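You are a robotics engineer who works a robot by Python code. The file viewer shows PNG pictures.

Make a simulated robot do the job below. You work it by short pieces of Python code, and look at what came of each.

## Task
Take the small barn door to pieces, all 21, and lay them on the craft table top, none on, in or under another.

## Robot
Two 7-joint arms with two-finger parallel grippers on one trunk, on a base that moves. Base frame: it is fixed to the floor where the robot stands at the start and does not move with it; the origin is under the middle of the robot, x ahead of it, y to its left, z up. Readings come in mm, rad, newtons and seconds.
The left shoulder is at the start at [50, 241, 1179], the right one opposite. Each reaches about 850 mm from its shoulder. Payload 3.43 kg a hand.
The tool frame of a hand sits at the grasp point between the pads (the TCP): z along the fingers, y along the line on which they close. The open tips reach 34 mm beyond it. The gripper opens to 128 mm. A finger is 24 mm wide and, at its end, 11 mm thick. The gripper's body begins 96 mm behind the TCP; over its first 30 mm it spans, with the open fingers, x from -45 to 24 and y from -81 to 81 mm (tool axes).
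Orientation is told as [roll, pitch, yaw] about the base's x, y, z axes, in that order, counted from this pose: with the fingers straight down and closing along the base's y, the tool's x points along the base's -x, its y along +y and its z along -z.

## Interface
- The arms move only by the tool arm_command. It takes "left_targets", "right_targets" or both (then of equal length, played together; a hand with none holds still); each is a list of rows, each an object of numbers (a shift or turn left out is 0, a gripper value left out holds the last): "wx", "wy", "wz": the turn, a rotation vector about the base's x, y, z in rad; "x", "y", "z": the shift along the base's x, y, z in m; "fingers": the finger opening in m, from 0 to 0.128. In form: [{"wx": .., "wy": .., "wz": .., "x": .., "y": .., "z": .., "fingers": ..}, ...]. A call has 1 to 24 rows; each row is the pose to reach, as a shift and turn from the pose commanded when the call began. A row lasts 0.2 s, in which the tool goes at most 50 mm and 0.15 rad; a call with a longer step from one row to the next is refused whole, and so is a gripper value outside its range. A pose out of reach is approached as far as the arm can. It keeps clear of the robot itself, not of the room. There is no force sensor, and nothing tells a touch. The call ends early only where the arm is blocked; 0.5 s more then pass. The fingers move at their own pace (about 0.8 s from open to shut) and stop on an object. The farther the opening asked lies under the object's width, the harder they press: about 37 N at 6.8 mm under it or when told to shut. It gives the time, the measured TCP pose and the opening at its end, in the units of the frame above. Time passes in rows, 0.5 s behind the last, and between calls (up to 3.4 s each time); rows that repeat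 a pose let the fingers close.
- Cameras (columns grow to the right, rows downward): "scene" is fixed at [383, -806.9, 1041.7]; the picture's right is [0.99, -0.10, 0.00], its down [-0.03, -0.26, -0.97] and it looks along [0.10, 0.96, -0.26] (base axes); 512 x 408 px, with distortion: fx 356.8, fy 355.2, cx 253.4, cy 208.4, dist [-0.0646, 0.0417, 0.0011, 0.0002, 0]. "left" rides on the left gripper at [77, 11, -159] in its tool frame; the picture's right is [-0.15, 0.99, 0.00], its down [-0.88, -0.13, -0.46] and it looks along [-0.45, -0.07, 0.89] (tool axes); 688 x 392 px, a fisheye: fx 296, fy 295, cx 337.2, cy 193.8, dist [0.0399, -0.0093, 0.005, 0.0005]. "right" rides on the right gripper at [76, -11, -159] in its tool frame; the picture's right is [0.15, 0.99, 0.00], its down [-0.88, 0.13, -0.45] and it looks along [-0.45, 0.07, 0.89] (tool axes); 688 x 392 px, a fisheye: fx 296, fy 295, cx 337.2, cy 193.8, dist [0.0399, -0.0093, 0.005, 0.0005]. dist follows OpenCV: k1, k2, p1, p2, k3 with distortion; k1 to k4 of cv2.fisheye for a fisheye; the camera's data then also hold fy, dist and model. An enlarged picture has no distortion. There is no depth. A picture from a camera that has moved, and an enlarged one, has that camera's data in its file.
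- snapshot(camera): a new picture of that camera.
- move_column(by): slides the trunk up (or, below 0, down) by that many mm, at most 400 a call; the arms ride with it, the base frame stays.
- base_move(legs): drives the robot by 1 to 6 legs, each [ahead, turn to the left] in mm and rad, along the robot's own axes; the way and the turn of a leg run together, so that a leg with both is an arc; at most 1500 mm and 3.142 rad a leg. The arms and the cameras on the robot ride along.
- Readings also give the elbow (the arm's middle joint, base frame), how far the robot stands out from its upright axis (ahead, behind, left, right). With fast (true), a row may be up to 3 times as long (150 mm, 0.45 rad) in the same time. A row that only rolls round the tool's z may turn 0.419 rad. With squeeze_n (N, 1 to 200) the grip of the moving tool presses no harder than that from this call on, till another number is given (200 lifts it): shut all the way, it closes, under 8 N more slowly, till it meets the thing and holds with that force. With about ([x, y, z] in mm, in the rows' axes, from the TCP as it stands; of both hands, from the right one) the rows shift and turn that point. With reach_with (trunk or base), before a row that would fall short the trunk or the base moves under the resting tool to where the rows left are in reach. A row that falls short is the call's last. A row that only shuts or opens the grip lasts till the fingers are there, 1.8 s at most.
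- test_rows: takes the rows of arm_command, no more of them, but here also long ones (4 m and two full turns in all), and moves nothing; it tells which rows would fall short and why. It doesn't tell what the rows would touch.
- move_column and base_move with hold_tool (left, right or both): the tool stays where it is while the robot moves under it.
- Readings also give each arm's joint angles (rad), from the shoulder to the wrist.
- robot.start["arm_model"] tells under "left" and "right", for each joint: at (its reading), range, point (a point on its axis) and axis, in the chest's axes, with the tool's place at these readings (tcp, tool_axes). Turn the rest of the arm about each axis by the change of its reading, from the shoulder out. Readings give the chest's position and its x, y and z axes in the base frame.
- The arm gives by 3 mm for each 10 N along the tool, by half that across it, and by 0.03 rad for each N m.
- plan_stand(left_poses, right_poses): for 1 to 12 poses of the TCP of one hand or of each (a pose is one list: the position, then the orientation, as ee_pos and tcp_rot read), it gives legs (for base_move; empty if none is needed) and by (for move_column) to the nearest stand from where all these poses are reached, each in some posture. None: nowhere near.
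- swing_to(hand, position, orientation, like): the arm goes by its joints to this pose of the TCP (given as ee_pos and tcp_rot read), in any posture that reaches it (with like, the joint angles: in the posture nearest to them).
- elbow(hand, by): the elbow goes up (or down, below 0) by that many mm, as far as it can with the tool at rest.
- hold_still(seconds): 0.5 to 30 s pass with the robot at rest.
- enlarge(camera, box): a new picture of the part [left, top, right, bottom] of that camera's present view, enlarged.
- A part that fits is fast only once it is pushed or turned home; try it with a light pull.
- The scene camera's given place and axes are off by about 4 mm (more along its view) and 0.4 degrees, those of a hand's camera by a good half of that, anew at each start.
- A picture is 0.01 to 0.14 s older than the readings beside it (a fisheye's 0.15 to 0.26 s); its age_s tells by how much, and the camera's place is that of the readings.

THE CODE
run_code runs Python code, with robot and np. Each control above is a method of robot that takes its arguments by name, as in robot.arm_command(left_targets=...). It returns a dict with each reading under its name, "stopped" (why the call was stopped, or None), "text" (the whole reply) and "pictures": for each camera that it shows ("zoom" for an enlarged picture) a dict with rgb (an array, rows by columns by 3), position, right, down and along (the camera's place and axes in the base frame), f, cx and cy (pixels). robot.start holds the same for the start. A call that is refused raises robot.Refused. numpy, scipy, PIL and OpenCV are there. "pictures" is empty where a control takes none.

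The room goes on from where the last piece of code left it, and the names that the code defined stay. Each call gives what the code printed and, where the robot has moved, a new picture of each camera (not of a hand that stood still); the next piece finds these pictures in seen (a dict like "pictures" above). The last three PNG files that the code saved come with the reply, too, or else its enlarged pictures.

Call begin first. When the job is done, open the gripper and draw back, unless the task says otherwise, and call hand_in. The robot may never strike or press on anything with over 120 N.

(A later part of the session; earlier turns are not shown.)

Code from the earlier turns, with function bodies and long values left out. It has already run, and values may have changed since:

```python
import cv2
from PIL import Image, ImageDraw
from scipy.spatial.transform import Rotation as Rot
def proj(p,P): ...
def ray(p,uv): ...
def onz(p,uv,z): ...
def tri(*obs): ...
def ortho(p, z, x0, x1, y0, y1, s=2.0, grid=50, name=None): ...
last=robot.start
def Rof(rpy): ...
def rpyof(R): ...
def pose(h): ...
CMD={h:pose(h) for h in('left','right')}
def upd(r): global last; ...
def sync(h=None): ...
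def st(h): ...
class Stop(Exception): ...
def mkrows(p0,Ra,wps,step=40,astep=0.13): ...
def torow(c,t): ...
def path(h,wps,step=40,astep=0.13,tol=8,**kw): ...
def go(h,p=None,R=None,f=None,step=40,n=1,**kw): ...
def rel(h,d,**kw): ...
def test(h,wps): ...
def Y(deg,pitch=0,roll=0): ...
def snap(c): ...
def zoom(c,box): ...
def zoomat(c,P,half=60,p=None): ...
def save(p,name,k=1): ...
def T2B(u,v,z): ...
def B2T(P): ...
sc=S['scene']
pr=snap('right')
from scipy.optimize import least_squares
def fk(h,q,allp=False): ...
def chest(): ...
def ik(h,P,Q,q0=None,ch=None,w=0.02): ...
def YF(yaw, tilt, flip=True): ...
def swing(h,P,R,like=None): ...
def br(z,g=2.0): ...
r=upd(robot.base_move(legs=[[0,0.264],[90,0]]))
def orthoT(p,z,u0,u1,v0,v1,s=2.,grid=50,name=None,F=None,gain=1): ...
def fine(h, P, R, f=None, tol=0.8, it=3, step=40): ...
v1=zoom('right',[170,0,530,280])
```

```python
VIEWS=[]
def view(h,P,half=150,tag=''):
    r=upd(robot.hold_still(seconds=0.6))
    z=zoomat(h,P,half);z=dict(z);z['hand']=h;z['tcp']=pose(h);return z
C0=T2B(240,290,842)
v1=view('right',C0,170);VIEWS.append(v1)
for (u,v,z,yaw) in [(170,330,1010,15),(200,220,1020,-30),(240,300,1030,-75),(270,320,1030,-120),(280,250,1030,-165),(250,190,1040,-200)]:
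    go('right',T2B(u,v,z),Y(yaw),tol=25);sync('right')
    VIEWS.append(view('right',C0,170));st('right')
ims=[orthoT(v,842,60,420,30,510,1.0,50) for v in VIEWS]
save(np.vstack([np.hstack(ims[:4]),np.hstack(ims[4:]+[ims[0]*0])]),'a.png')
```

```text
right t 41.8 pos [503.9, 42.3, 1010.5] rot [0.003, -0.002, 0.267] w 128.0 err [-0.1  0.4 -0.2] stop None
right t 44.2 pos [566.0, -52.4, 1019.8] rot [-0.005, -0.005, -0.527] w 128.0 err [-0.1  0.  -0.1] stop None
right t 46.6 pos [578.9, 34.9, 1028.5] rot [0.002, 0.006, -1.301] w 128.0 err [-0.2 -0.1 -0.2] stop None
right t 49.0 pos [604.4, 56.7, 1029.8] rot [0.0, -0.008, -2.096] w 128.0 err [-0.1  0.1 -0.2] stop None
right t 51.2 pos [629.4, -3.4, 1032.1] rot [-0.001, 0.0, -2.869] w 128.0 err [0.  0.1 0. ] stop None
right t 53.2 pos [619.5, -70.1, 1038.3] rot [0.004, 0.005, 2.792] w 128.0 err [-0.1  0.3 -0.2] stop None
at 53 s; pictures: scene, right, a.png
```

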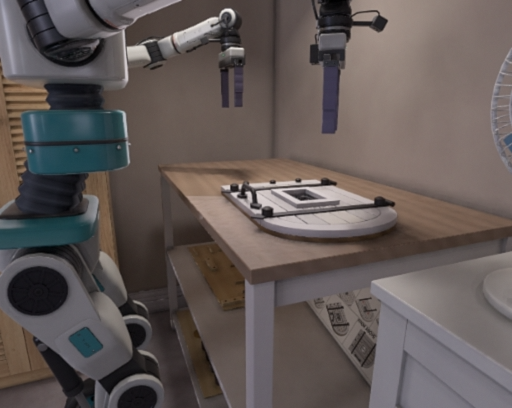

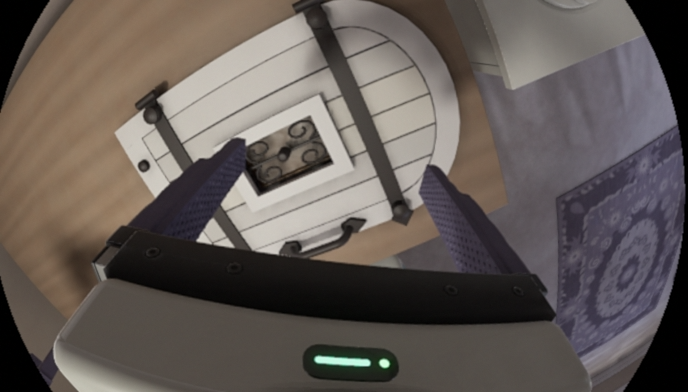

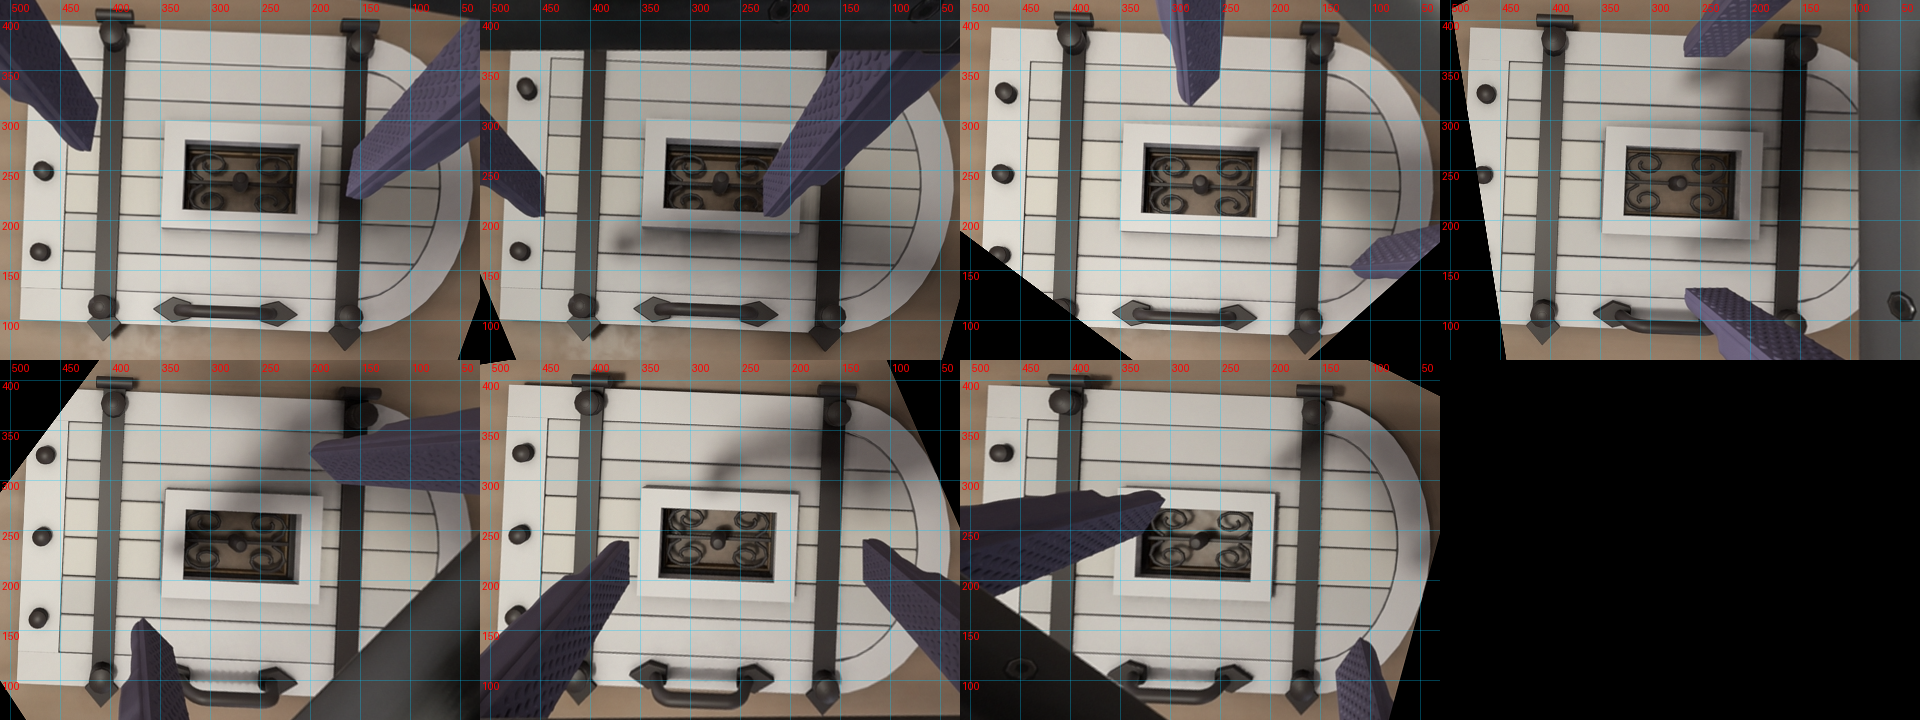

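```python
CAL={'left':np.zeros(6),'right':np.zeros(6)}
def corr(p,c):
    q=dict(p);A=np.array([p['right'],p['down'],p['along']],float).T
    U,_,Vt=np.linalg.svd(A);A=U@Vt
    q['position']=np.array(p['position'])+A@c[:3]
    B=A@Rot.from_rotvec(c[3:]/1000).as_matrix()
    q['right'],q['down'],q['along']=B.T
    return q
def patch(p,P,half,s=3):
    F=lambda a,b,z: np.array([P[0]+a,P[1]+b,z])
    im=orthoT(p,P[2],-half,half,-half,half,s,0,F=F)
    return cv2.cvtColor(im,cv2.COLOR_RGB2GRAY).astype(np.float32),im
def hp(g): 
    g=np.log(g+8);return cv2.GaussianBlur(g,(0,0),1.0)-cv2.GaussianBlur(g,(0,0),6)
def match(ref,p,P,half=8,srch=7,s=3):
    t=hp(patch(ref,P,half+4,s)[0])[4*s:-4*s,4*s:-4*s];g=hp(patch(p,P,half+srch+4,s)[0])[4*s:-4*s,4*s:-4*s]
    m=cv2.matchTemplate(g,t,cv2.TM_CCOEFF_NORMED);_,sc_,_,(j,i)=cv2.minMaxLoc(m)
    if not(0<i<m.shape[0]-1 and 0<j<m.shape[1]-1): return None,0
    di=.5*(m[i-1,j]-m[i+1,j])/(m[i-1,j]-2*m[i,j]+m[i+1,j]);dj=.5*(m[i,j-1]-m[i,j+1])/(m[i,j-1]-2*m[i,j]+m[i,j+1])
    Q=np.array(P)+[-(i+di-srch*s)/s,-(j+dj-srch*s)/s,0]
    return proj(p,Q)[0],sc_
def px(x,y,z0=842): return (440-y/2.4,560-x/2.4)
feat={}
for n,(x,y),z in [('j0',(269,739),842),('j1',(273,649),842),('j2',(277,556),842),('j3',(280,464),842),('a1',(1116,681),842),('a2',(1160,590),842),('a3',(1177,497),842),('c0',(168,813),842),
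   ('w0',(558,548),851),('w1',(834,559),851),('w2',(841,391),851),('w3',(565,381),851),('t0',(368,865),846),('t1',(949,888),846),('h0',(488,788),850),('h1',(835,802),850)]:
    P=T2B(*px(x,y),842);P=onz(VIEWS[0],proj(VIEWS[0],P)[0],z);feat[n]=(P,0)
feat['j4']=(T2B(284,441,842),2);feat['j5']=(T2B(322,440,842),2);feat['j6']=(T2B(360,439,842),2);feat['c1']=(T2B(396,479,842),2);feat['a4']=(T2B(274,74,842),2);feat['a5']=(T2B(311,91,842),2)
def collect(feat,views,thr=0.8):
    obs=[]
    for n,(P,k) in feat.items():
        for i,v in enumerate(views):
            if i==k: obs.append((n,i,proj(v,P)[0]));continue
            uv,s_=match(views[k],v,P)
            if s_>thr: obs.append((n,i,uv))
    return obs
obs=collect(feat,VIEWS)
def bundle(feat,views,obs,fixed=()):
    names=[n for n in feat if sum(o[0]==n for o in obs)>=3];ob=[o for o in obs if o[0] in names]
    x0=np.r_[CAL['left'],CAL['right'],np.zeros(6*len(views)),np.concatenate([feat[n][0] for n in names])]
    nv=len(views)
    def f(x):
        cs={'left':x[:6],'right':x[6:12]};pv=x[12:12+6*nv].reshape(-1,6);X=x[12+6*nv:].reshape(-1,3)
        vs=[corr(v,cs[v['hand']]+pv[i]) for i,v in enumerate(views)]
        res=[(proj(vs[i],X[names.index(n)])[0]-uv)/0.4 for n,i,uv in ob]
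        return np.r_[np.concatenate(res),x[:12]/np.tile([2,2,2,4,4,4],2),(pv/[.5,.5,.5,2,2,2]).ravel()]
    s=least_squares(f,x0,loss='soft_l1');x=s.x
    print('rms',np.sqrt(np.mean(s.fun[:2*len(ob)]**2))*.4,'n',len(ob));print('left',x[:6],'right',x[6:12]);print(x[12:12+6*nv].reshape(-1,6))
    X=dict(zip(names,x[12+6*nv:].reshape(-1,3)))
    for n in names: print(n,B2T(X[n]),sum(o[0]==n for o in ob))
    return x[:6],x[6:12],X
cl,cr,FX=bundle(feat,VIEWS,obs)
```

```text
rms 0.24285489694450235 n 86
left [0. 0. 0. 0. 0. 0.] right [ 1.873  0.11   0.025  2.211 -0.303  0.859]
[[ 0.035 -0.012 -0.686  1.221 -1.144  1.428]
 [-0.124 -0.177  0.046  0.52   0.899  0.139]
 [ 0.127 -0.061  0.309 -2.271 -0.6    1.64 ]
 [ 0.222  0.515 -0.667 -1.512 -0.867 -0.076]
 [ 0.087 -0.123 -0.035  1.538  1.744 -0.86 ]
 [-0.063  0.318  0.365 -0.924  0.107 -1.187]
 [-0.191 -0.308  0.268  1.633  0.046 -0.485]]
j0 [131.053 450.185 841.423] 3
j1 [168.783 448.557 840.796] 5
j2 [207.772 446.847 840.564] 5
j3 [246.238 445.516 840.472] 5
a1 [154.551  95.16  839.703] 3
a2 [192.725  76.672 839.68 ] 4
a3 [231.517  69.699 839.97 ] 6
w0 [207.845 328.384 851.737] 5
w1 [203.719 215.146 847.577] 3
w3 [278.747 325.709 844.75 ] 3
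t0 [ 78.474 408.177 844.29 ] 5
t1 [ 67.89  166.214 841.863] 3
h0 [110.409 358.091 846.005] 4
h1 [104.288 214.723 847.129] 4
j4 [286.595 442.896 840.264] 5
j5 [324.938 441.882 839.988] 6
j6 [363.036 440.775 840.128] 5
c1 [399.126 480.859 840.401] 4
a4 [275.497  74.062 839.941] 5
a5 [312.688  91.106 840.237] 3
at 53 s; pictures: none, as the robot has not moved
```

```python
CAL['right']=cr
ZT=818.2;ZD=840.2
def cz(h,P,half=100): 
    z=zoomat(h,P,half);return corr(z,CAL[h])
def cs(h): return corr(snap(h),CAL[h])
def mark(p,pts,name=None,k=1.5,gain=1):
    I=Image.fromarray(np.clip(p['rgb']*float(gain),0,255).astype(np.uint8));I=I.resize((int(I.width*k),int(I.height*k)),Image.LANCZOS);D=ImageDraw.Draw(I)
    for P in pts:
        u,v=(proj(p,P)[0]+.5)*k-.5;D.line([(u-5,v),(u+5,v)],fill=(255,0,0));D.line([(u,v-5),(u,v+5)],fill=(255,0,0))
    if name:I.save(name)
    return np.array(I)
def tips(h,w=None):
    p,R=pose(h);w=w or last[h+'_gripper_width']
    return [p+R@[x,y*w/2,34] for x in(-12,12) for y in(-1,1)]
W0=T2B(239.4,271,ZD+34+2.5);Rg=Y(12.76-90)
go('right',T2B(240,260,1000),Y(-130),tol=25)
fine('right',W0+[0,0,45],Rg);st('right')
z=cz('right',W0-[0,0,20],150)
p,R=pose('right');mark(z,tips('right')+[t-[0,0,45] for t in tips('right')],'a.png')
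zs=zoom('scene',[250,150,350,230])
mark(zs,tips('right'),'b.png',2);
```

```text
right t 59.2 pos [586.6, 4.8, 921.8] rot [-0.005, -0.001, -1.345] w 128.0 err [-0.503  0.073  0.1  ] stop None
at 59 s; pictures: scene, right, a.png, b.png
```

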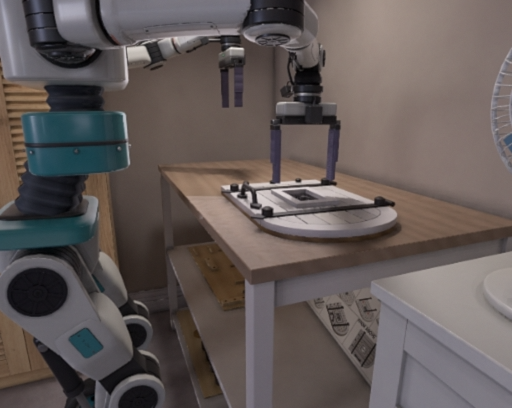

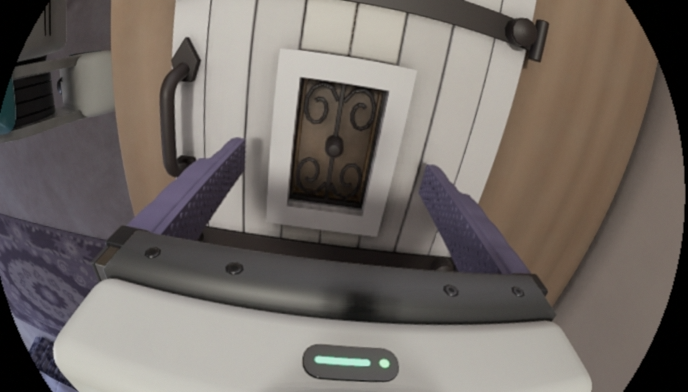

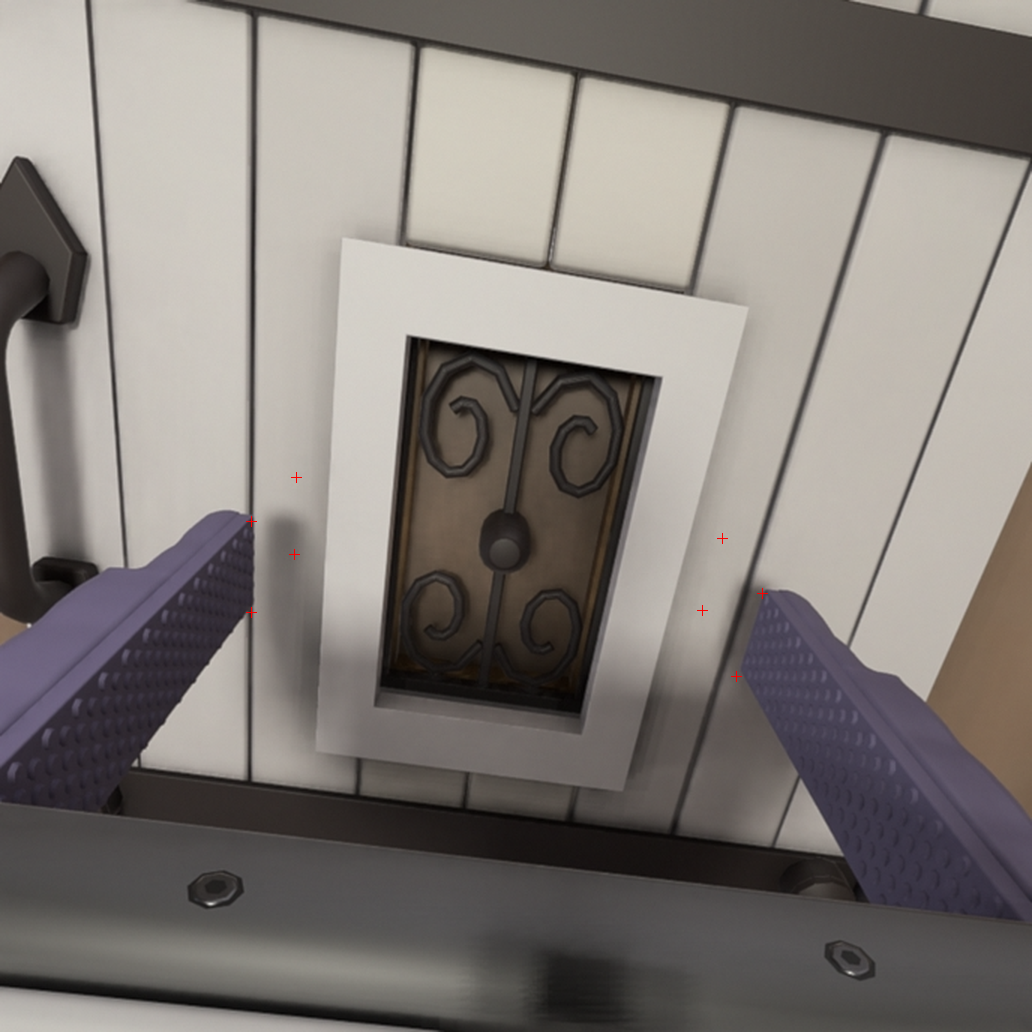

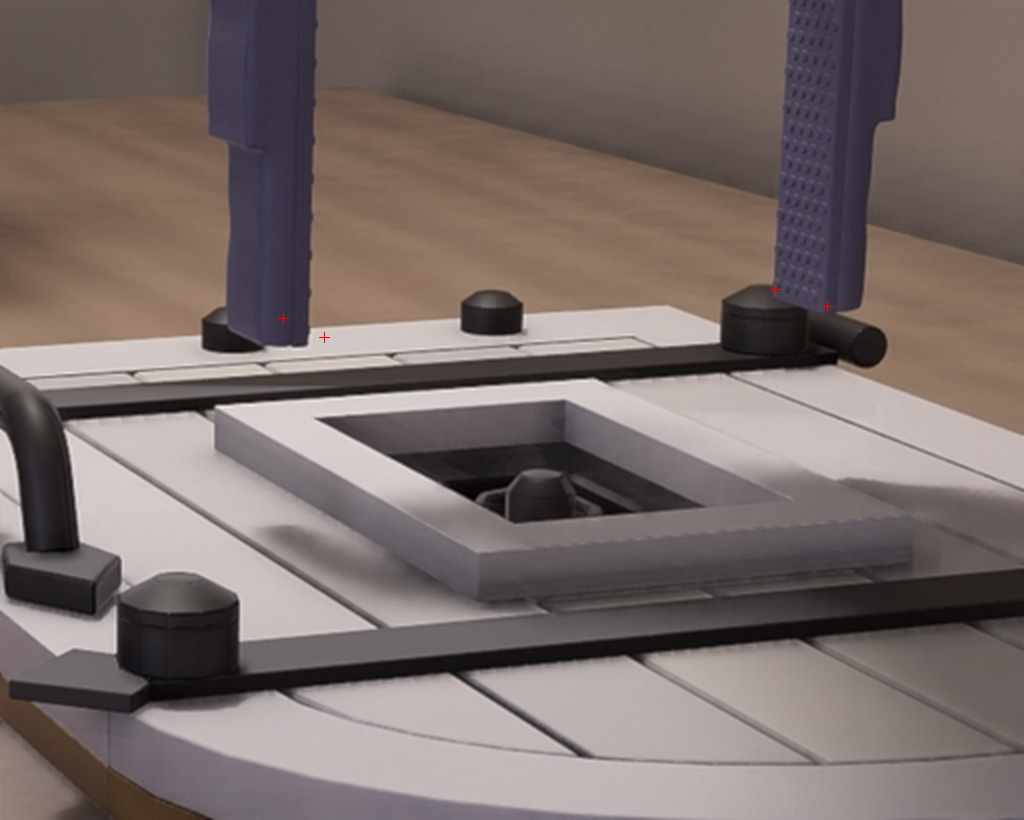

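```python
go('right',W0,step=15);st('right')
zs=zoom('scene',[260,165,345,225]);save(zs,'a.png',2)
go('right',f=90,n=3,squeeze_n=30);st('right')
zs=zoom('scene',[260,165,345,225]);save(zs,'b.png',2)
```

```text
right t 60.1 pos [586.9, 5.3, 877.3] rot [-0.004, -0.001, -1.346] w 128.0 err [-0.203  0.573  0.6  ] stop None
right t 61.8 pos [585.6, 4.9, 877.7] rot [-0.004, -0.001, -1.346] w 102.7 err [-1.503  0.173  1.   ] stop None
at 62 s; pictures: scene, right, a.png, b.png
```

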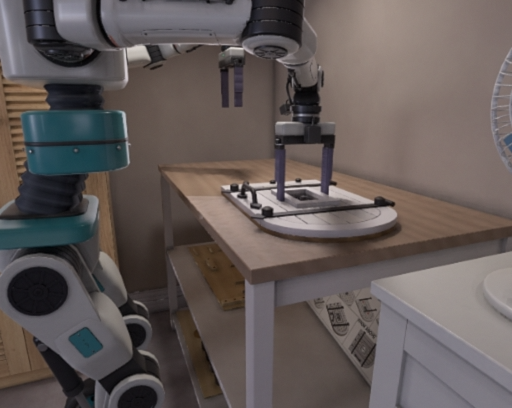

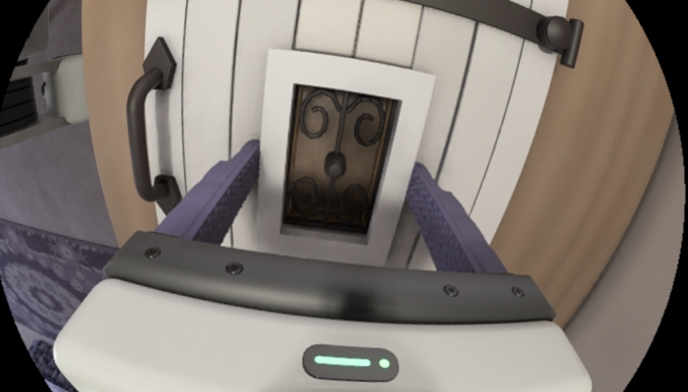

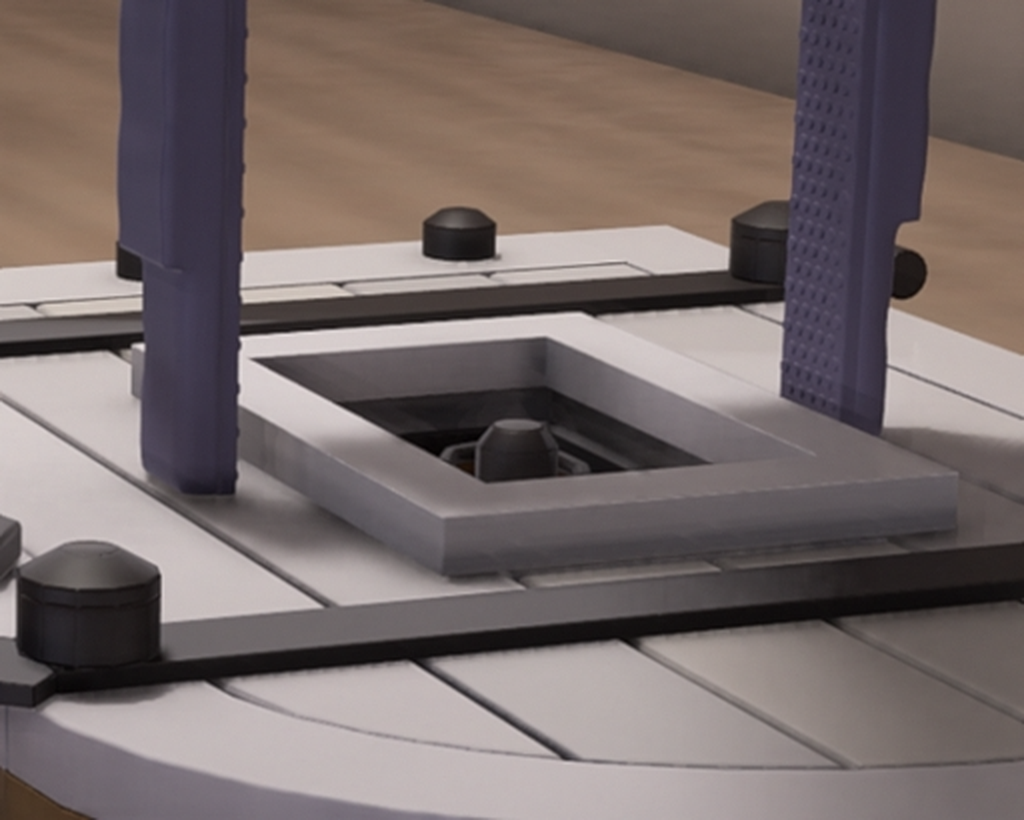

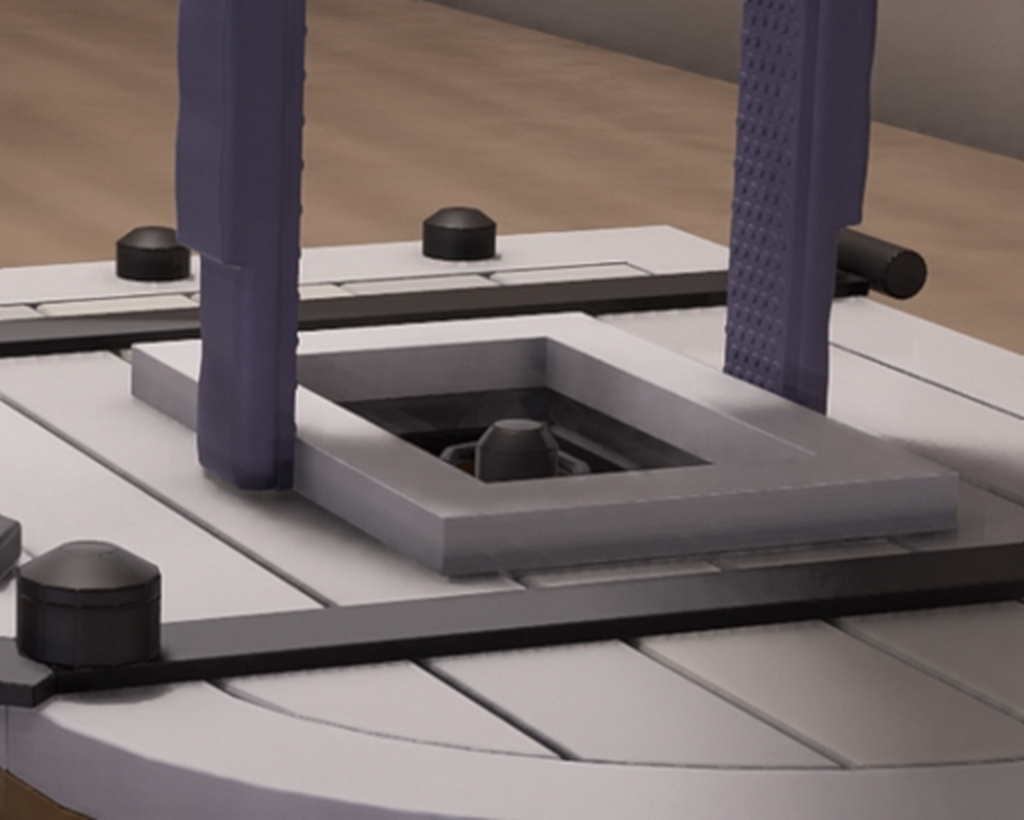

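```python
W1=T2B(188,455,W0[2])
test('right',[dict(p=W1,R=Y(-75))])
go('right',W0+(W1-W0)*0.25,step=8);st('right');save(cs('right'),'a.png',1.5)
```

```text
every row is in reach
right t 63.4 pos [566.0, 41.6, 878.3] rot [-0.002, -0.02, -1.35] w 102.7 err [ 3.215 -4.234  1.6  ] stop None
at 63 s; pictures: scene, right, a.png
```

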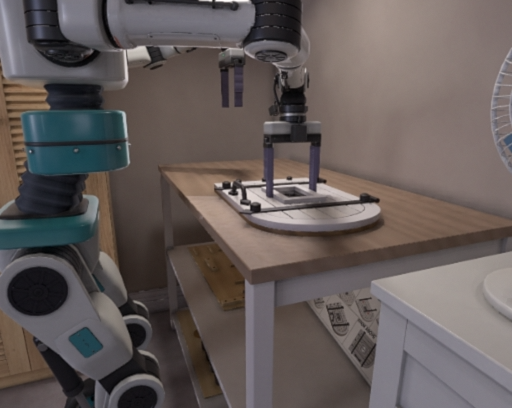

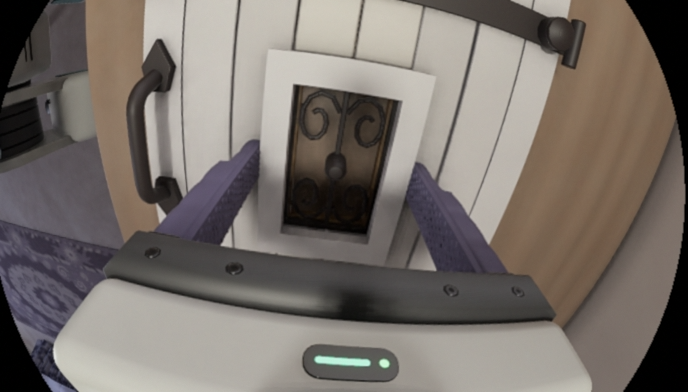

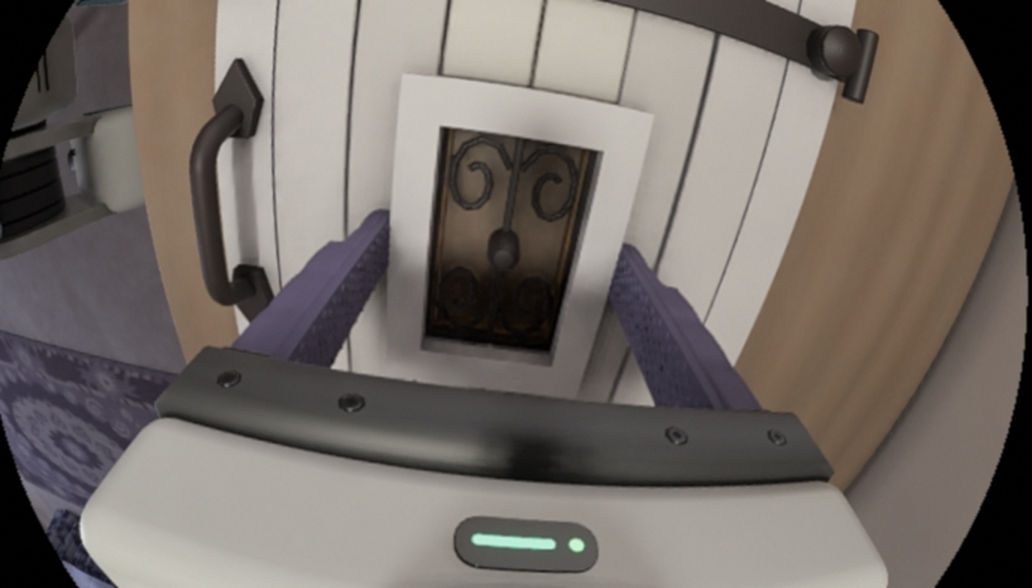

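```python
go('right',W1,Y(-75),step=8,tol=12);st('right')
p,R=pose('right');go('right',CMD['right'][0]+(p-CMD['right'][0])*[.7,.7,0],tol=12);st('right')
go('right',f=126,n=3);st('right')
rel('right',[0,0,60],step=20);sync('right')
go('right',T2B(190,380,1020),Y(-75),tol=25);sync('right')
VIEWS=[view('right',T2B(188,455,840),170)]
go('right',T2B(150,430,1050),Y(5),tol=25);sync('right')
VIEWS.append(view('right',T2B(188,455,840),170))
orthoT(corr(VIEWS[1],CAL['right']),ZD,0,380,200,700,2.4,50,'a.png');
```

```text
right t 67.4 pos [492.8, 163.1, 878.1] rot [0.001, -0.023, -1.313] w 102.7 err [ 2.969 -6.054  1.4  ] stop None
right t 67.8 pos [492.9, 162.9, 878.0] rot [0.002, -0.016, -1.314] w 102.7 err [ 0.991 -2.016  1.3  ] stop None
right t 69.0 pos [491.7, 164.0, 877.6] rot [-0.001, -0.002, -1.308] w 125.8 err [-0.209 -0.916  0.9  ] stop None
at 75 s; pictures: scene, right, a.png
```

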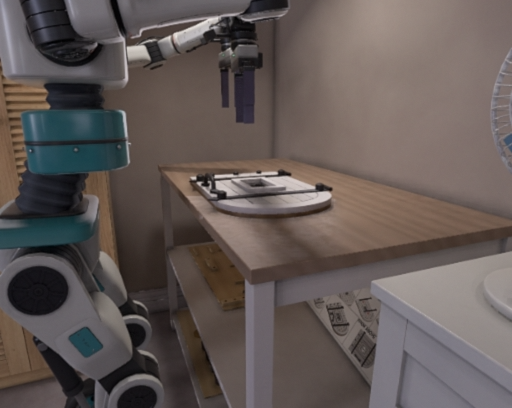

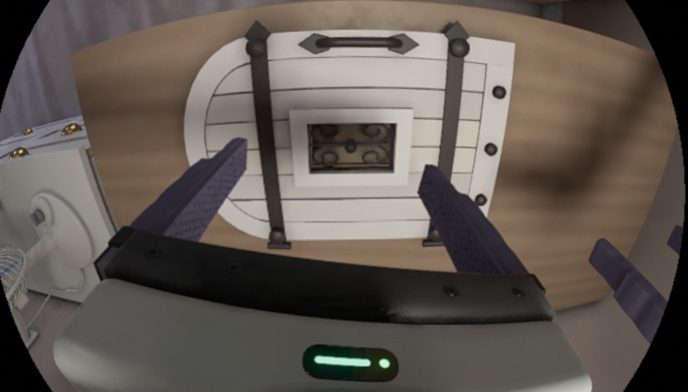

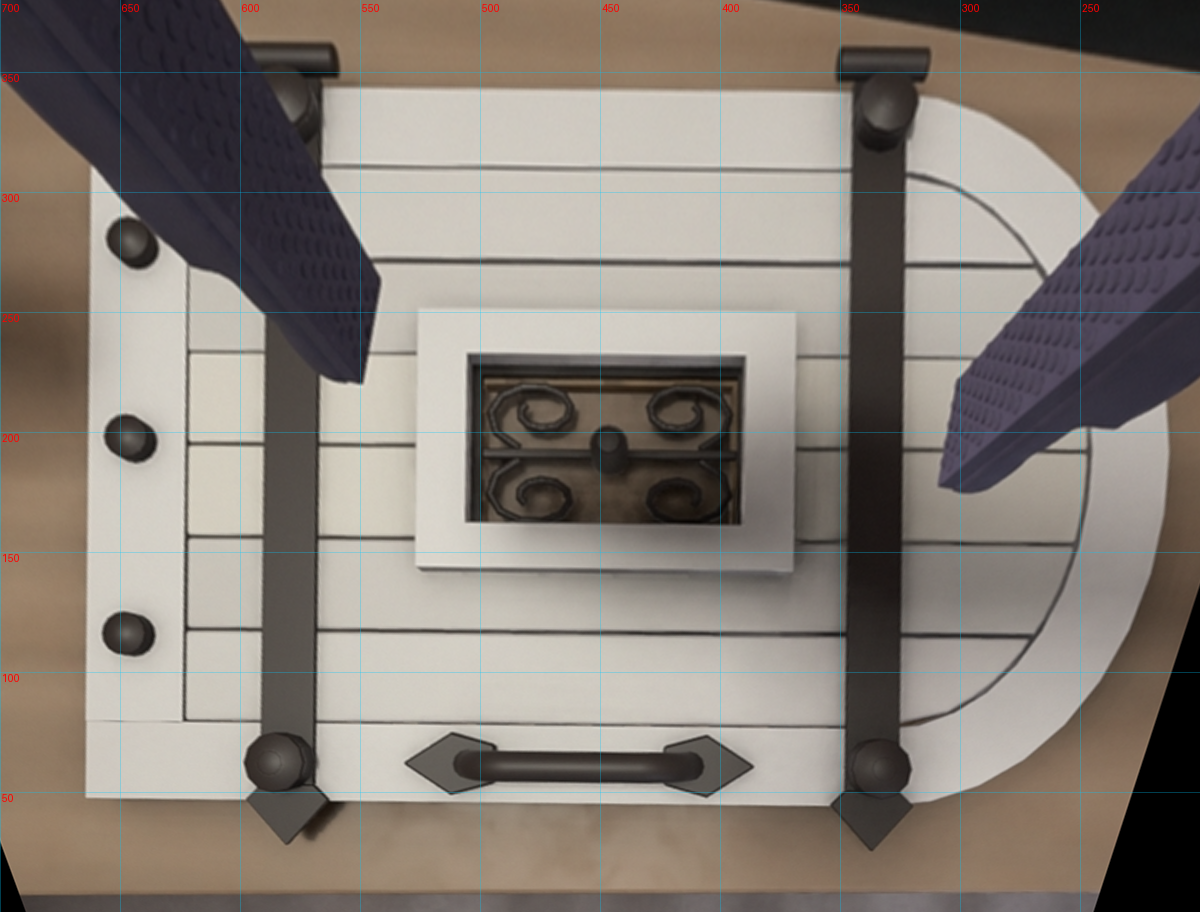

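```python
go('right',T2B(150,120,1030),Y(-20),tol=25);sync('right')
DC=T2B(193,470,840)
for (u,v,z,yaw) in [(150,500,1020,15),(170,480,1010,60),(190,480,1020,110),(220,500,1030,160),(230,520,1010,205),(180,540,1000,250)]:
    go('left',T2B(u,v,z),Y(yaw),tol=25);sync('left')
    VIEWS.append(view('left',DC,170));st('left')
def px(x,y): return (380-y/2.4,700-x/2.4)
feat={}
v_=corr(VIEWS[1],CAL['right'])
for n,(x,y),z in [('j0',(185,720),ZD),('j1',(186,629),ZD),('j2',(187,536),ZD),('j3',(188,442),ZD),('j4',(188,351),ZD),('a1',(1034,636),ZD),('a2',(1077,544),ZD),('a3',(1088,451),ZD),('c0',(86,796),ZD),
   ('w0',(465,521),849),('w1',(741,524),849),('t0',(287,843),844),('t1',(871,850),844),('h0',(405,763),847),('h1',(753,767),847)]:
    P=T2B(*px(x,y),ZD);P=onz(v_,proj(v_,P)[0],z);feat[n]=(P,1)
obs=collect(feat,VIEWS)
cl,cr2,FX=bundle(feat,VIEWS,obs)
ims=[orthoT(corr(v,cl if v['hand']=='left' else cr2),ZD,20,380,210,690,1.0,50) for v in VIEWS]
save(np.vstack([np.hstack(ims[:4]),np.hstack(ims[4:])]),'a.png')
```

```text
left t 79.2 pos [441.7, 207.4, 1018.9] rot [0.002, -0.001, 0.257] w 127.8 err [-0.1  0.5  0.1] stop None
left t 81.5 pos [464.7, 184.4, 1009.4] rot [0.001, 0.003, 1.045] w 127.8 err [0.  0.1 0.4] stop None
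left t 83.8 pos [486.6, 195.3, 1021.4] rot [-0.006, 0.0, 1.923] w 127.8 err [-0.1 -0.2  0.1] stop None
left t 86.1 pos [508.6, 220.4, 1030.7] rot [0.0, 0.001, 2.784] w 127.8 err [0.  0.1 0.1] stop None
left t 88.4 pos [515.5, 242.2, 1011.2] rot [0.0, -0.004, -2.713] w 127.8 err [-0.2 -0.2  0.1] stop None
left t 90.7 pos [456.8, 250.7, 1000.8] rot [-0.005, 0.001, -1.921] w 127.8 err [ 0.2 -0.1  0.2] stop None
rms 0.11448356166872038 n 65
left [ 0.737  2.356  0.617 -3.435  0.875 -0.261] right [ 0.193 -0.186  0.094  1.975  2.348  0.757]
[[ 0.008  0.033  0.101 -0.382  0.007  0.029]
 [ 0.004 -0.044 -0.095  0.896  0.516  0.157]
 [-0.058  0.134 -0.369 -0.382 -0.634 -1.012]
 [ 0.063  0.163  0.12  -1.801  0.545  0.879]
 [-0.108 -0.018  0.033  0.236 -0.956  0.466]
 [ 0.147 -0.075  0.379  0.332  0.405 -0.567]
 [ 0.144  0.004 -0.141 -0.047  1.237  0.666]
 [-0.141 -0.103  0.017  0.569 -0.297 -0.524]]
j0 [ 78.545 620.968 847.047] 7
j1 [115.956 620.558 846.945] 6
j2 [153.903 620.037 847.064] 5
j3 [192.318 619.66  847.026] 6
j4 [229.454 619.632 847.043] 6
a1 [112.938 274.077 847.211] 4
a2 [150.52  256.517 847.063] 6
a3 [188.412 252.086 846.98 ] 6
c0 [ 47.46  661.324 847.47 ] 4
w0 [157.196 504.411 858.499] 3
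t1 [ 25.82  340.757 849.696] 4
h0 [ 61.237 529.093 853.94 ] 3
h1 [ 59.695 388.843 852.739] 5
at 91 s; pictures: scene, right, left, a.png
```

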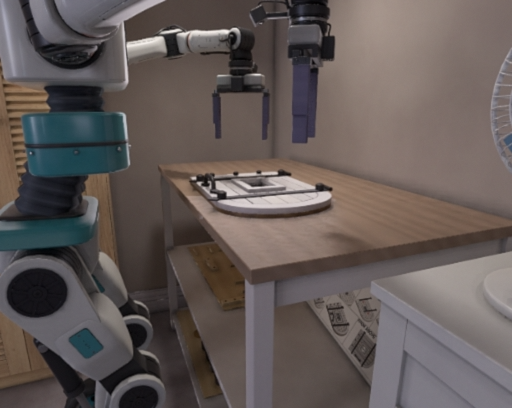

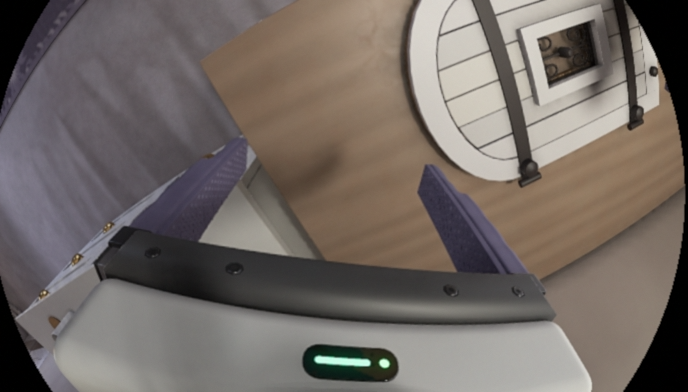

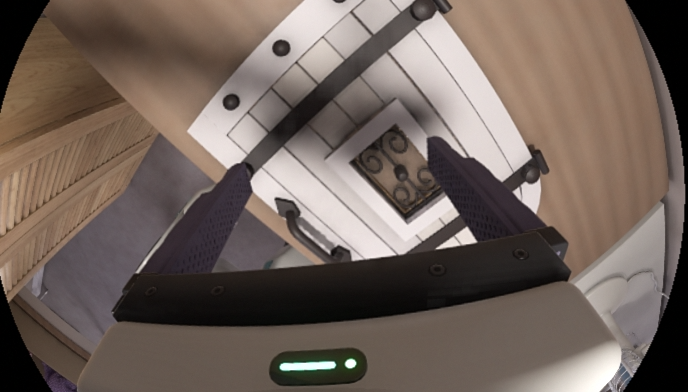

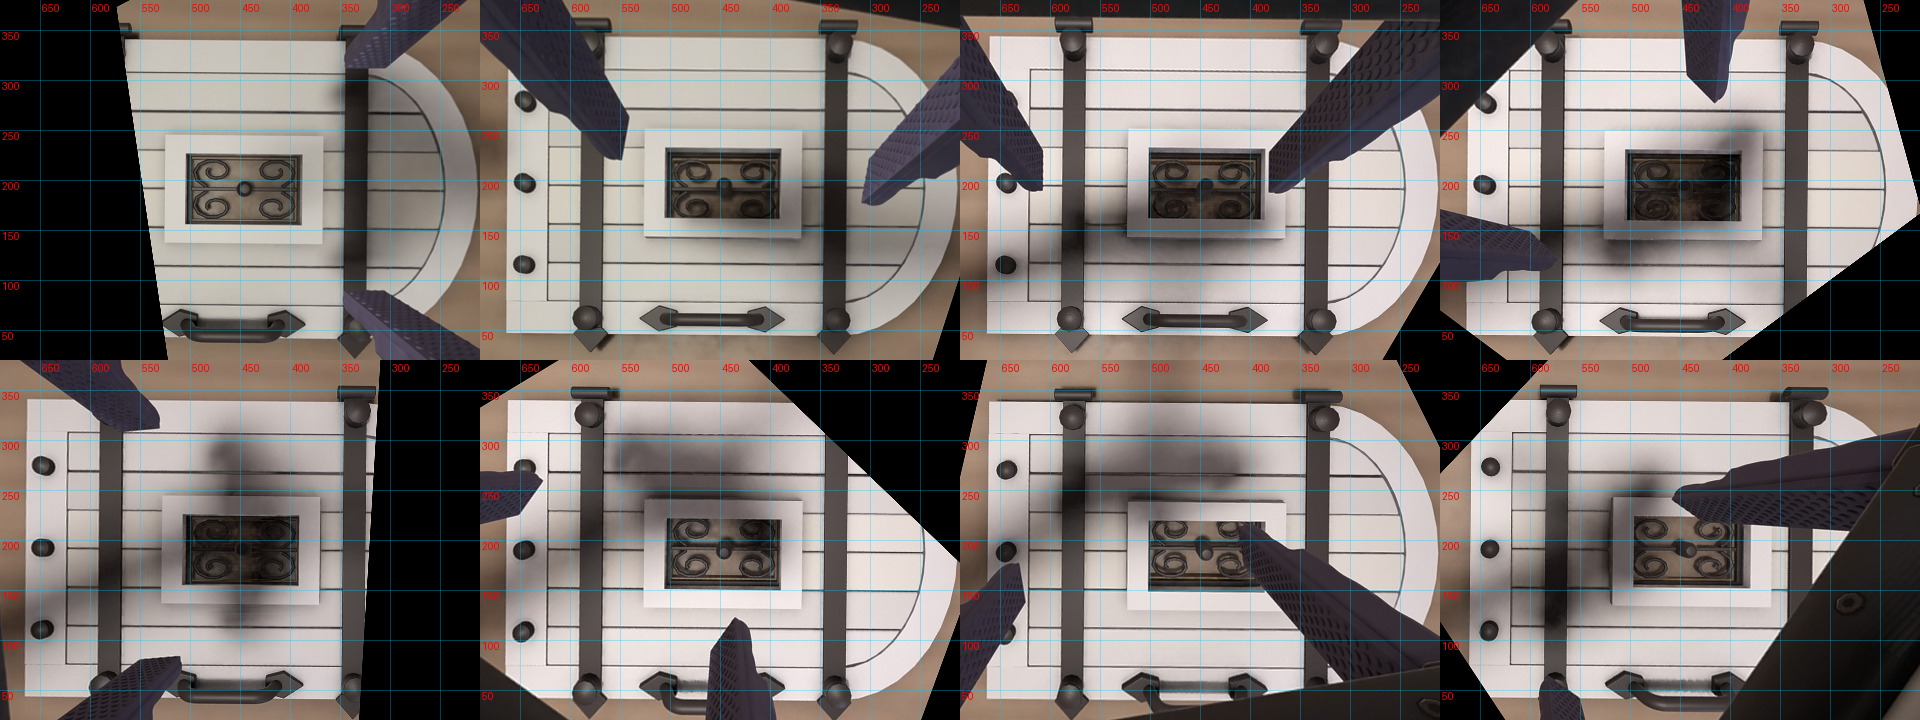

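```python
def bundle2(feat,views,obs,zpri,calw):
    names=[n for n in feat if sum(o[0]==n for o in obs)>=3];ob=[o for o in obs if o[0] in names]
    x0=np.r_[CAL['left'],CAL['right'],np.zeros(6*len(views)),np.concatenate([feat[n][0] for n in names])];c0=x0[:12].copy()
    nv=len(views)
    def f(x):
        cs={'left':x[:6],'right':x[6:12]};pv=x[12:12+6*nv].reshape(-1,6);X=x[12+6*nv:].reshape(-1,3)
        vs=[corr(v,cs[v['hand']]+pv[i]) for i,v in enumerate(views)]
        res=[(proj(vs[i],X[names.index(n)])[0]-uv)/0.4 for n,i,uv in ob]
        zz=[(X[k,2]-zpri)/.5 for k,n in enumerate(names) if n[0] in 'jac']
        return np.r_[np.concatenate(res),(x[:12]-c0)/calw,(pv/[1,1,1,2.5,2.5,2.5]).ravel(),zz]
    s=least_squares(f,x0);x=s.x
    print('rms',np.sqrt(np.mean(s.fun[:2*len(ob)]**2))*.4,'n',len(ob),s.cost);print('left',x[:6],'right',x[6:12]);print(x[12:12+6*nv].reshape(-1,6))
    X=dict(zip(names,x[12+6*nv:].reshape(-1,3)))
    for n in names: print(n,B2T(X[n]),sum(o[0]==n for o in ob))
    return x[:6],x[6:12],X
cl,cr2,FX=bundle2(feat,VIEWS,obs,ZD,np.r_[2,2,2,4,4,4,1,1,1,2,2,2.])
z=zoomat('left',pose('left')[0]+[0,0,-34],130)
mark(corr(z,cl),tips('left'),'a.png')
z2=zoomat('right',pose('right')[0]+[0,0,-34],130)
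mark(corr(z2,cr2),tips('right'),'b.png');
```

```text
rms 0.11663650027561344 n 65 10.212315649798574
left [ 0.54   0.517  0.734 -2.631  0.363  0.683] right [ 0.937 -0.361  0.35   2.93   0.192  0.968]
[[-0.089  0.271  0.947 -1.226  0.242  0.121]
 [-0.847 -0.742 -0.622  2.349  0.531  0.049]
 [ 0.253  0.179 -0.421 -0.779 -0.198 -0.874]
 [ 0.278  0.511  0.451 -1.552  0.566  0.889]
 [-0.136  0.201  0.226 -0.192 -0.867  0.856]
 [-0.113 -0.041  0.176  0.068  0.169 -0.797]
 [ 0.24  -0.298 -0.452  0.605  0.651  0.726]
 [-0.387 -0.422  0.204  0.822 -0.179 -0.534]]
j0 [ 77.053 623.432 840.21 ] 7
j1 [115.126 622.943 840.145] 6
j2 [153.73  622.379 840.213] 5
j3 [192.797 621.958 840.139] 6
j4 [230.589 621.904 840.107] 6
a1 [111.682 270.283 840.301] 4
a2 [149.917 252.439 840.252] 6
a3 [188.472 247.928 840.228] 6
c0 [ 45.412 664.704 840.356] 4
w0 [156.991 504.738 851.91 ] 3
t1 [ 23.036 338.266 842.877] 4
h0 [ 59.378 529.897 847.718] 3
h1 [ 57.657 387.322 846.358] 5
at 91 s; pictures: a.png, b.png
```

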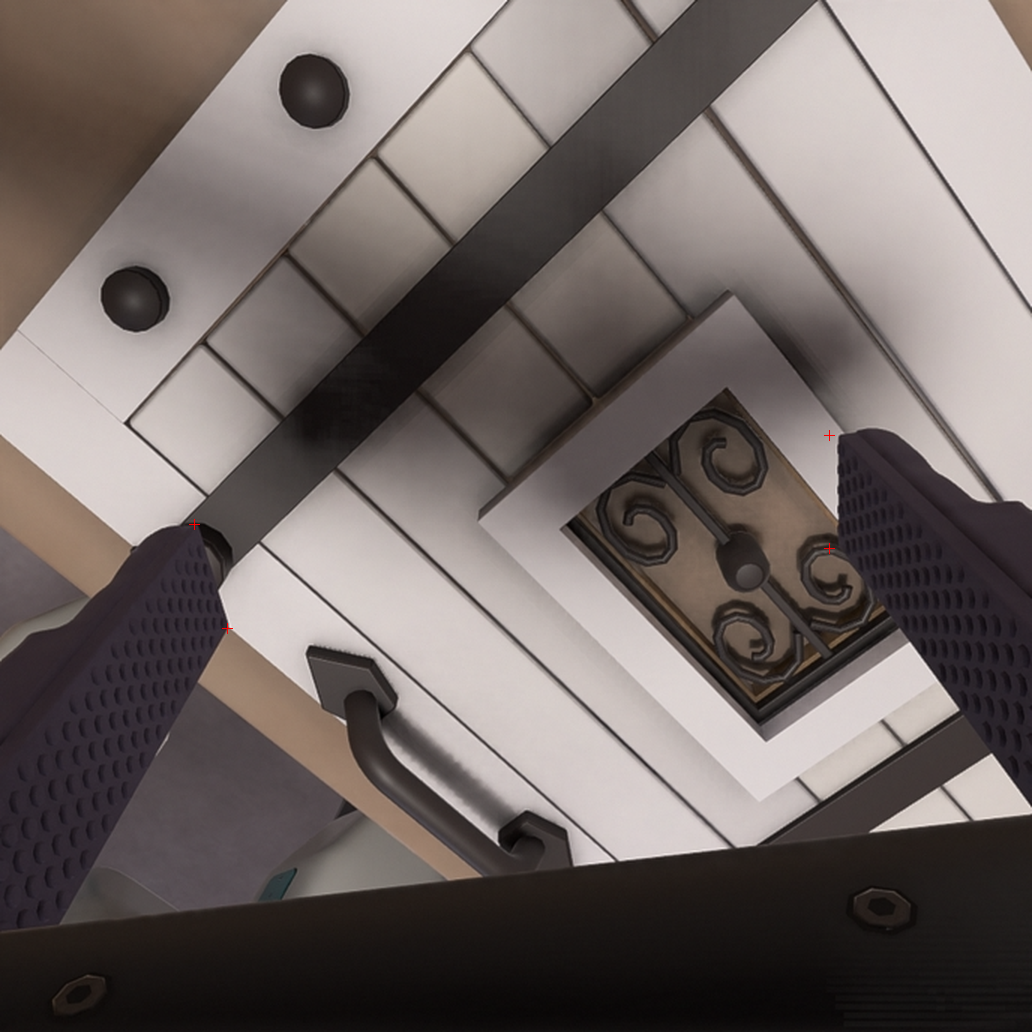

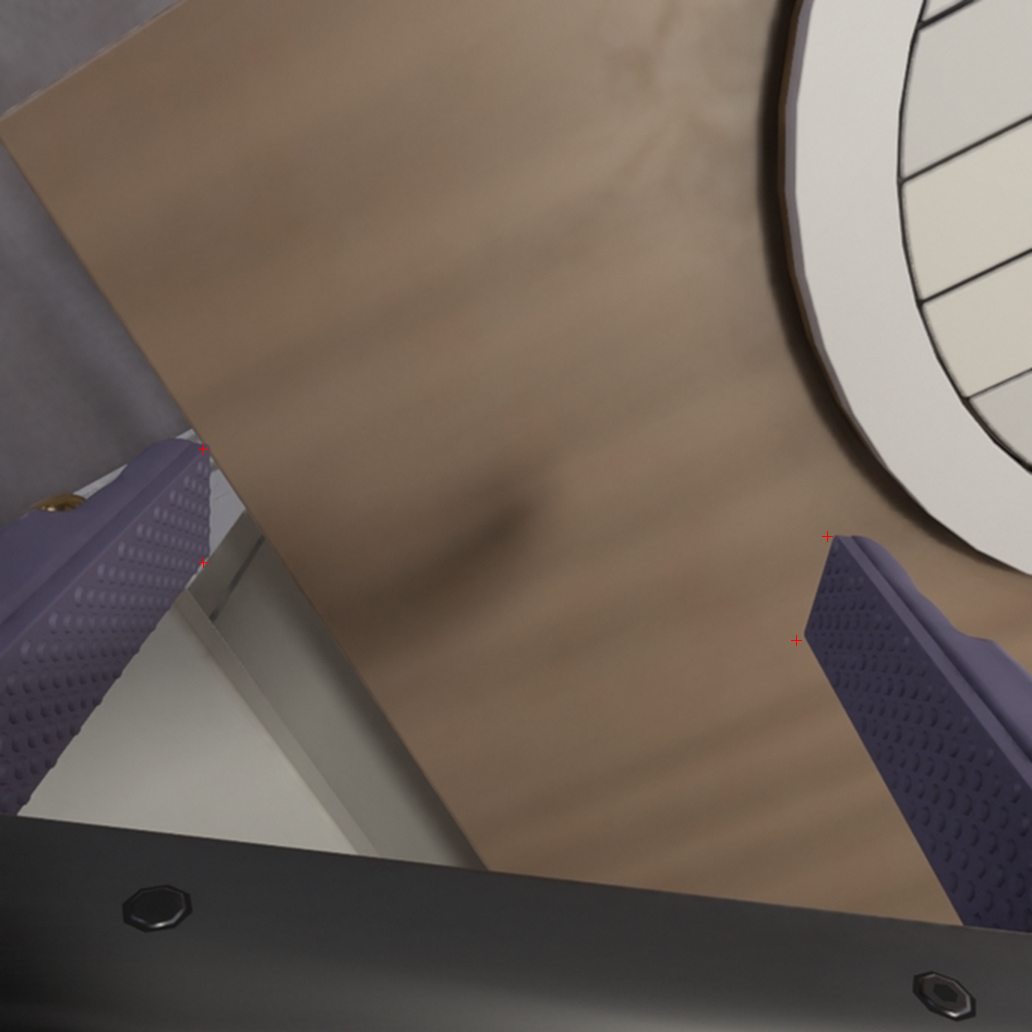

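```python
CAL['left']=cl+[-1.2,0,0,0,0,0];CAL['right']=cr2+[-1.2,0,0,0,0,0]
def touch(h,u,v,R,z0,z1):
    fine(h,T2B(u,v,z0+34+25),R,f=20)
    fine(h,T2B(u,v,z0+34),R,step=15)
    out=[]
    for z in np.arange(z0-1.5,z1,-1.5):
        go(h,T2B(u,v,z+34),n=2);e=pose(h)[0][2]-34
        out.append((z,round(e,1)))
        if e-z>2.2:break
    print(h,out);rel(h,[0,0,60],step=20);sync(h)
go('right',T2B(130,110,940),Y(-40),tol=25);sync('right')
touch('right',130,110,Y(-40),826,810)
go('left',T2B(160,790,1000),Y(170),tol=25);go('left',T2B(160,790,940),Y(105),tol=25);sync('left')
touch('left',160,790,Y(105),826,810)
```

```text
right [(np.float64(824.5), np.float64(824.1)), (np.float64(823.0), np.float64(821.6)), (np.float64(821.5), np.float64(821.1)), (np.float64(820.0), np.float64(819.7)), (np.float64(818.5), np.float64(819.4)), (np.float64(817.0), np.float64(819.4))]
left [(np.float64(824.5), np.float64(823.8)), (np.float64(823.0), np.float64(821.6)), (np.float64(821.5), np.float64(820.1)), (np.float64(820.0), np.float64(820.9)), (np.float64(818.5), np.float64(820.8))]
at 117 s; pictures: scene, right, left
```

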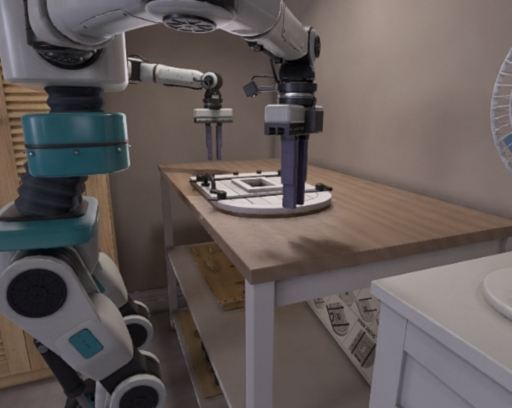

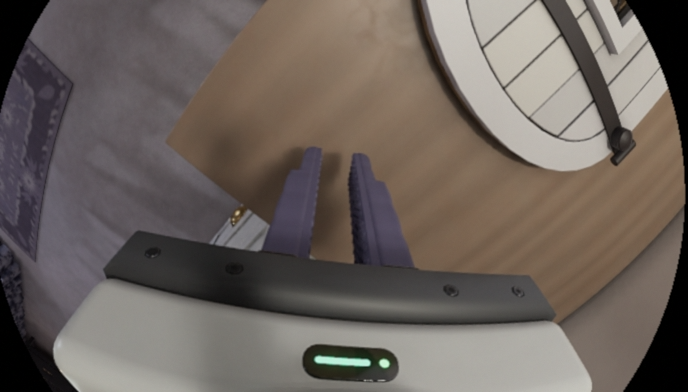

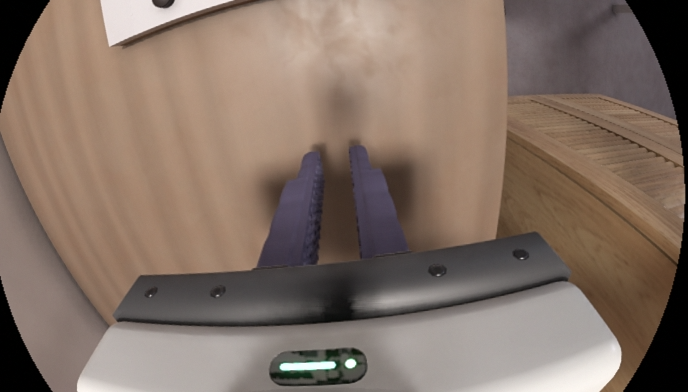

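```python
ZT=820.;ZD=842.
cl,cr2,FX=bundle2(feat,VIEWS,obs,ZD,np.r_[.5,1,1,4,4,4,.5,1,1,3,3,3.]);CAL['left']=cl;CAL['right']=cr2
go('left',T2B(160,790,1050),Y(105),f=100,tol=25);sync('left');print(B2T(last['left_elbow']))
pa=cs('left');za=corr(zoom('left',[400,0,688,392]),CAL['left']);save(za,'a.png',1.3)
zs=zoom('scene',[0,0,200,408]);save(zs,'b.png',2)
```

```text
rms 0.11350782250826658 n 65 8.532977334692236
left [-0.255  0.714  0.872 -3.691  2.051  0.291] right [-0.251 -0.4    0.573  3.395  2.168  0.912]
[[ 0.349  0.408  0.683 -1.18   0.516  0.097]
 [-0.303 -0.447 -0.46   1.502  0.856 -0.136]
 [ 0.315  0.25  -0.625 -0.488 -0.005 -0.895]
 [ 0.493  0.461  0.324 -1.197  0.631  0.841]
 [ 0.097  0.155  0.193  0.221 -0.633  0.659]
 [ 0.341 -0.064  0.389  0.186  0.053 -0.848]
 [ 0.497 -0.294 -0.178  0.233  0.573  0.349]
 [-0.125 -0.31   0.035  0.632  0.041 -0.259]]
j0 [ 77.34  622.679 841.975] 7
j1 [115.248 622.23  841.925] 6
j2 [153.674 621.699 842.017] 5
j3 [192.543 621.312 841.947] 6
j4 [230.136 621.285 841.934] 6
a1 [112.189 271.391 842.095] 4
a2 [150.234 253.69  842.044] 6
a3 [188.582 249.231 841.978] 6
c0 [ 45.778 663.727 842.148] 4
w0 [156.989 504.582 853.588] 3
t1 [ 23.99  338.9   844.731] 4
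h0 [ 59.847 529.49  849.352] 3
h1 [ 58.317 387.602 847.934] 5
[ -92.82   933.636 1234.4  ]
at 119 s; pictures: scene, left, a.png, b.png
```

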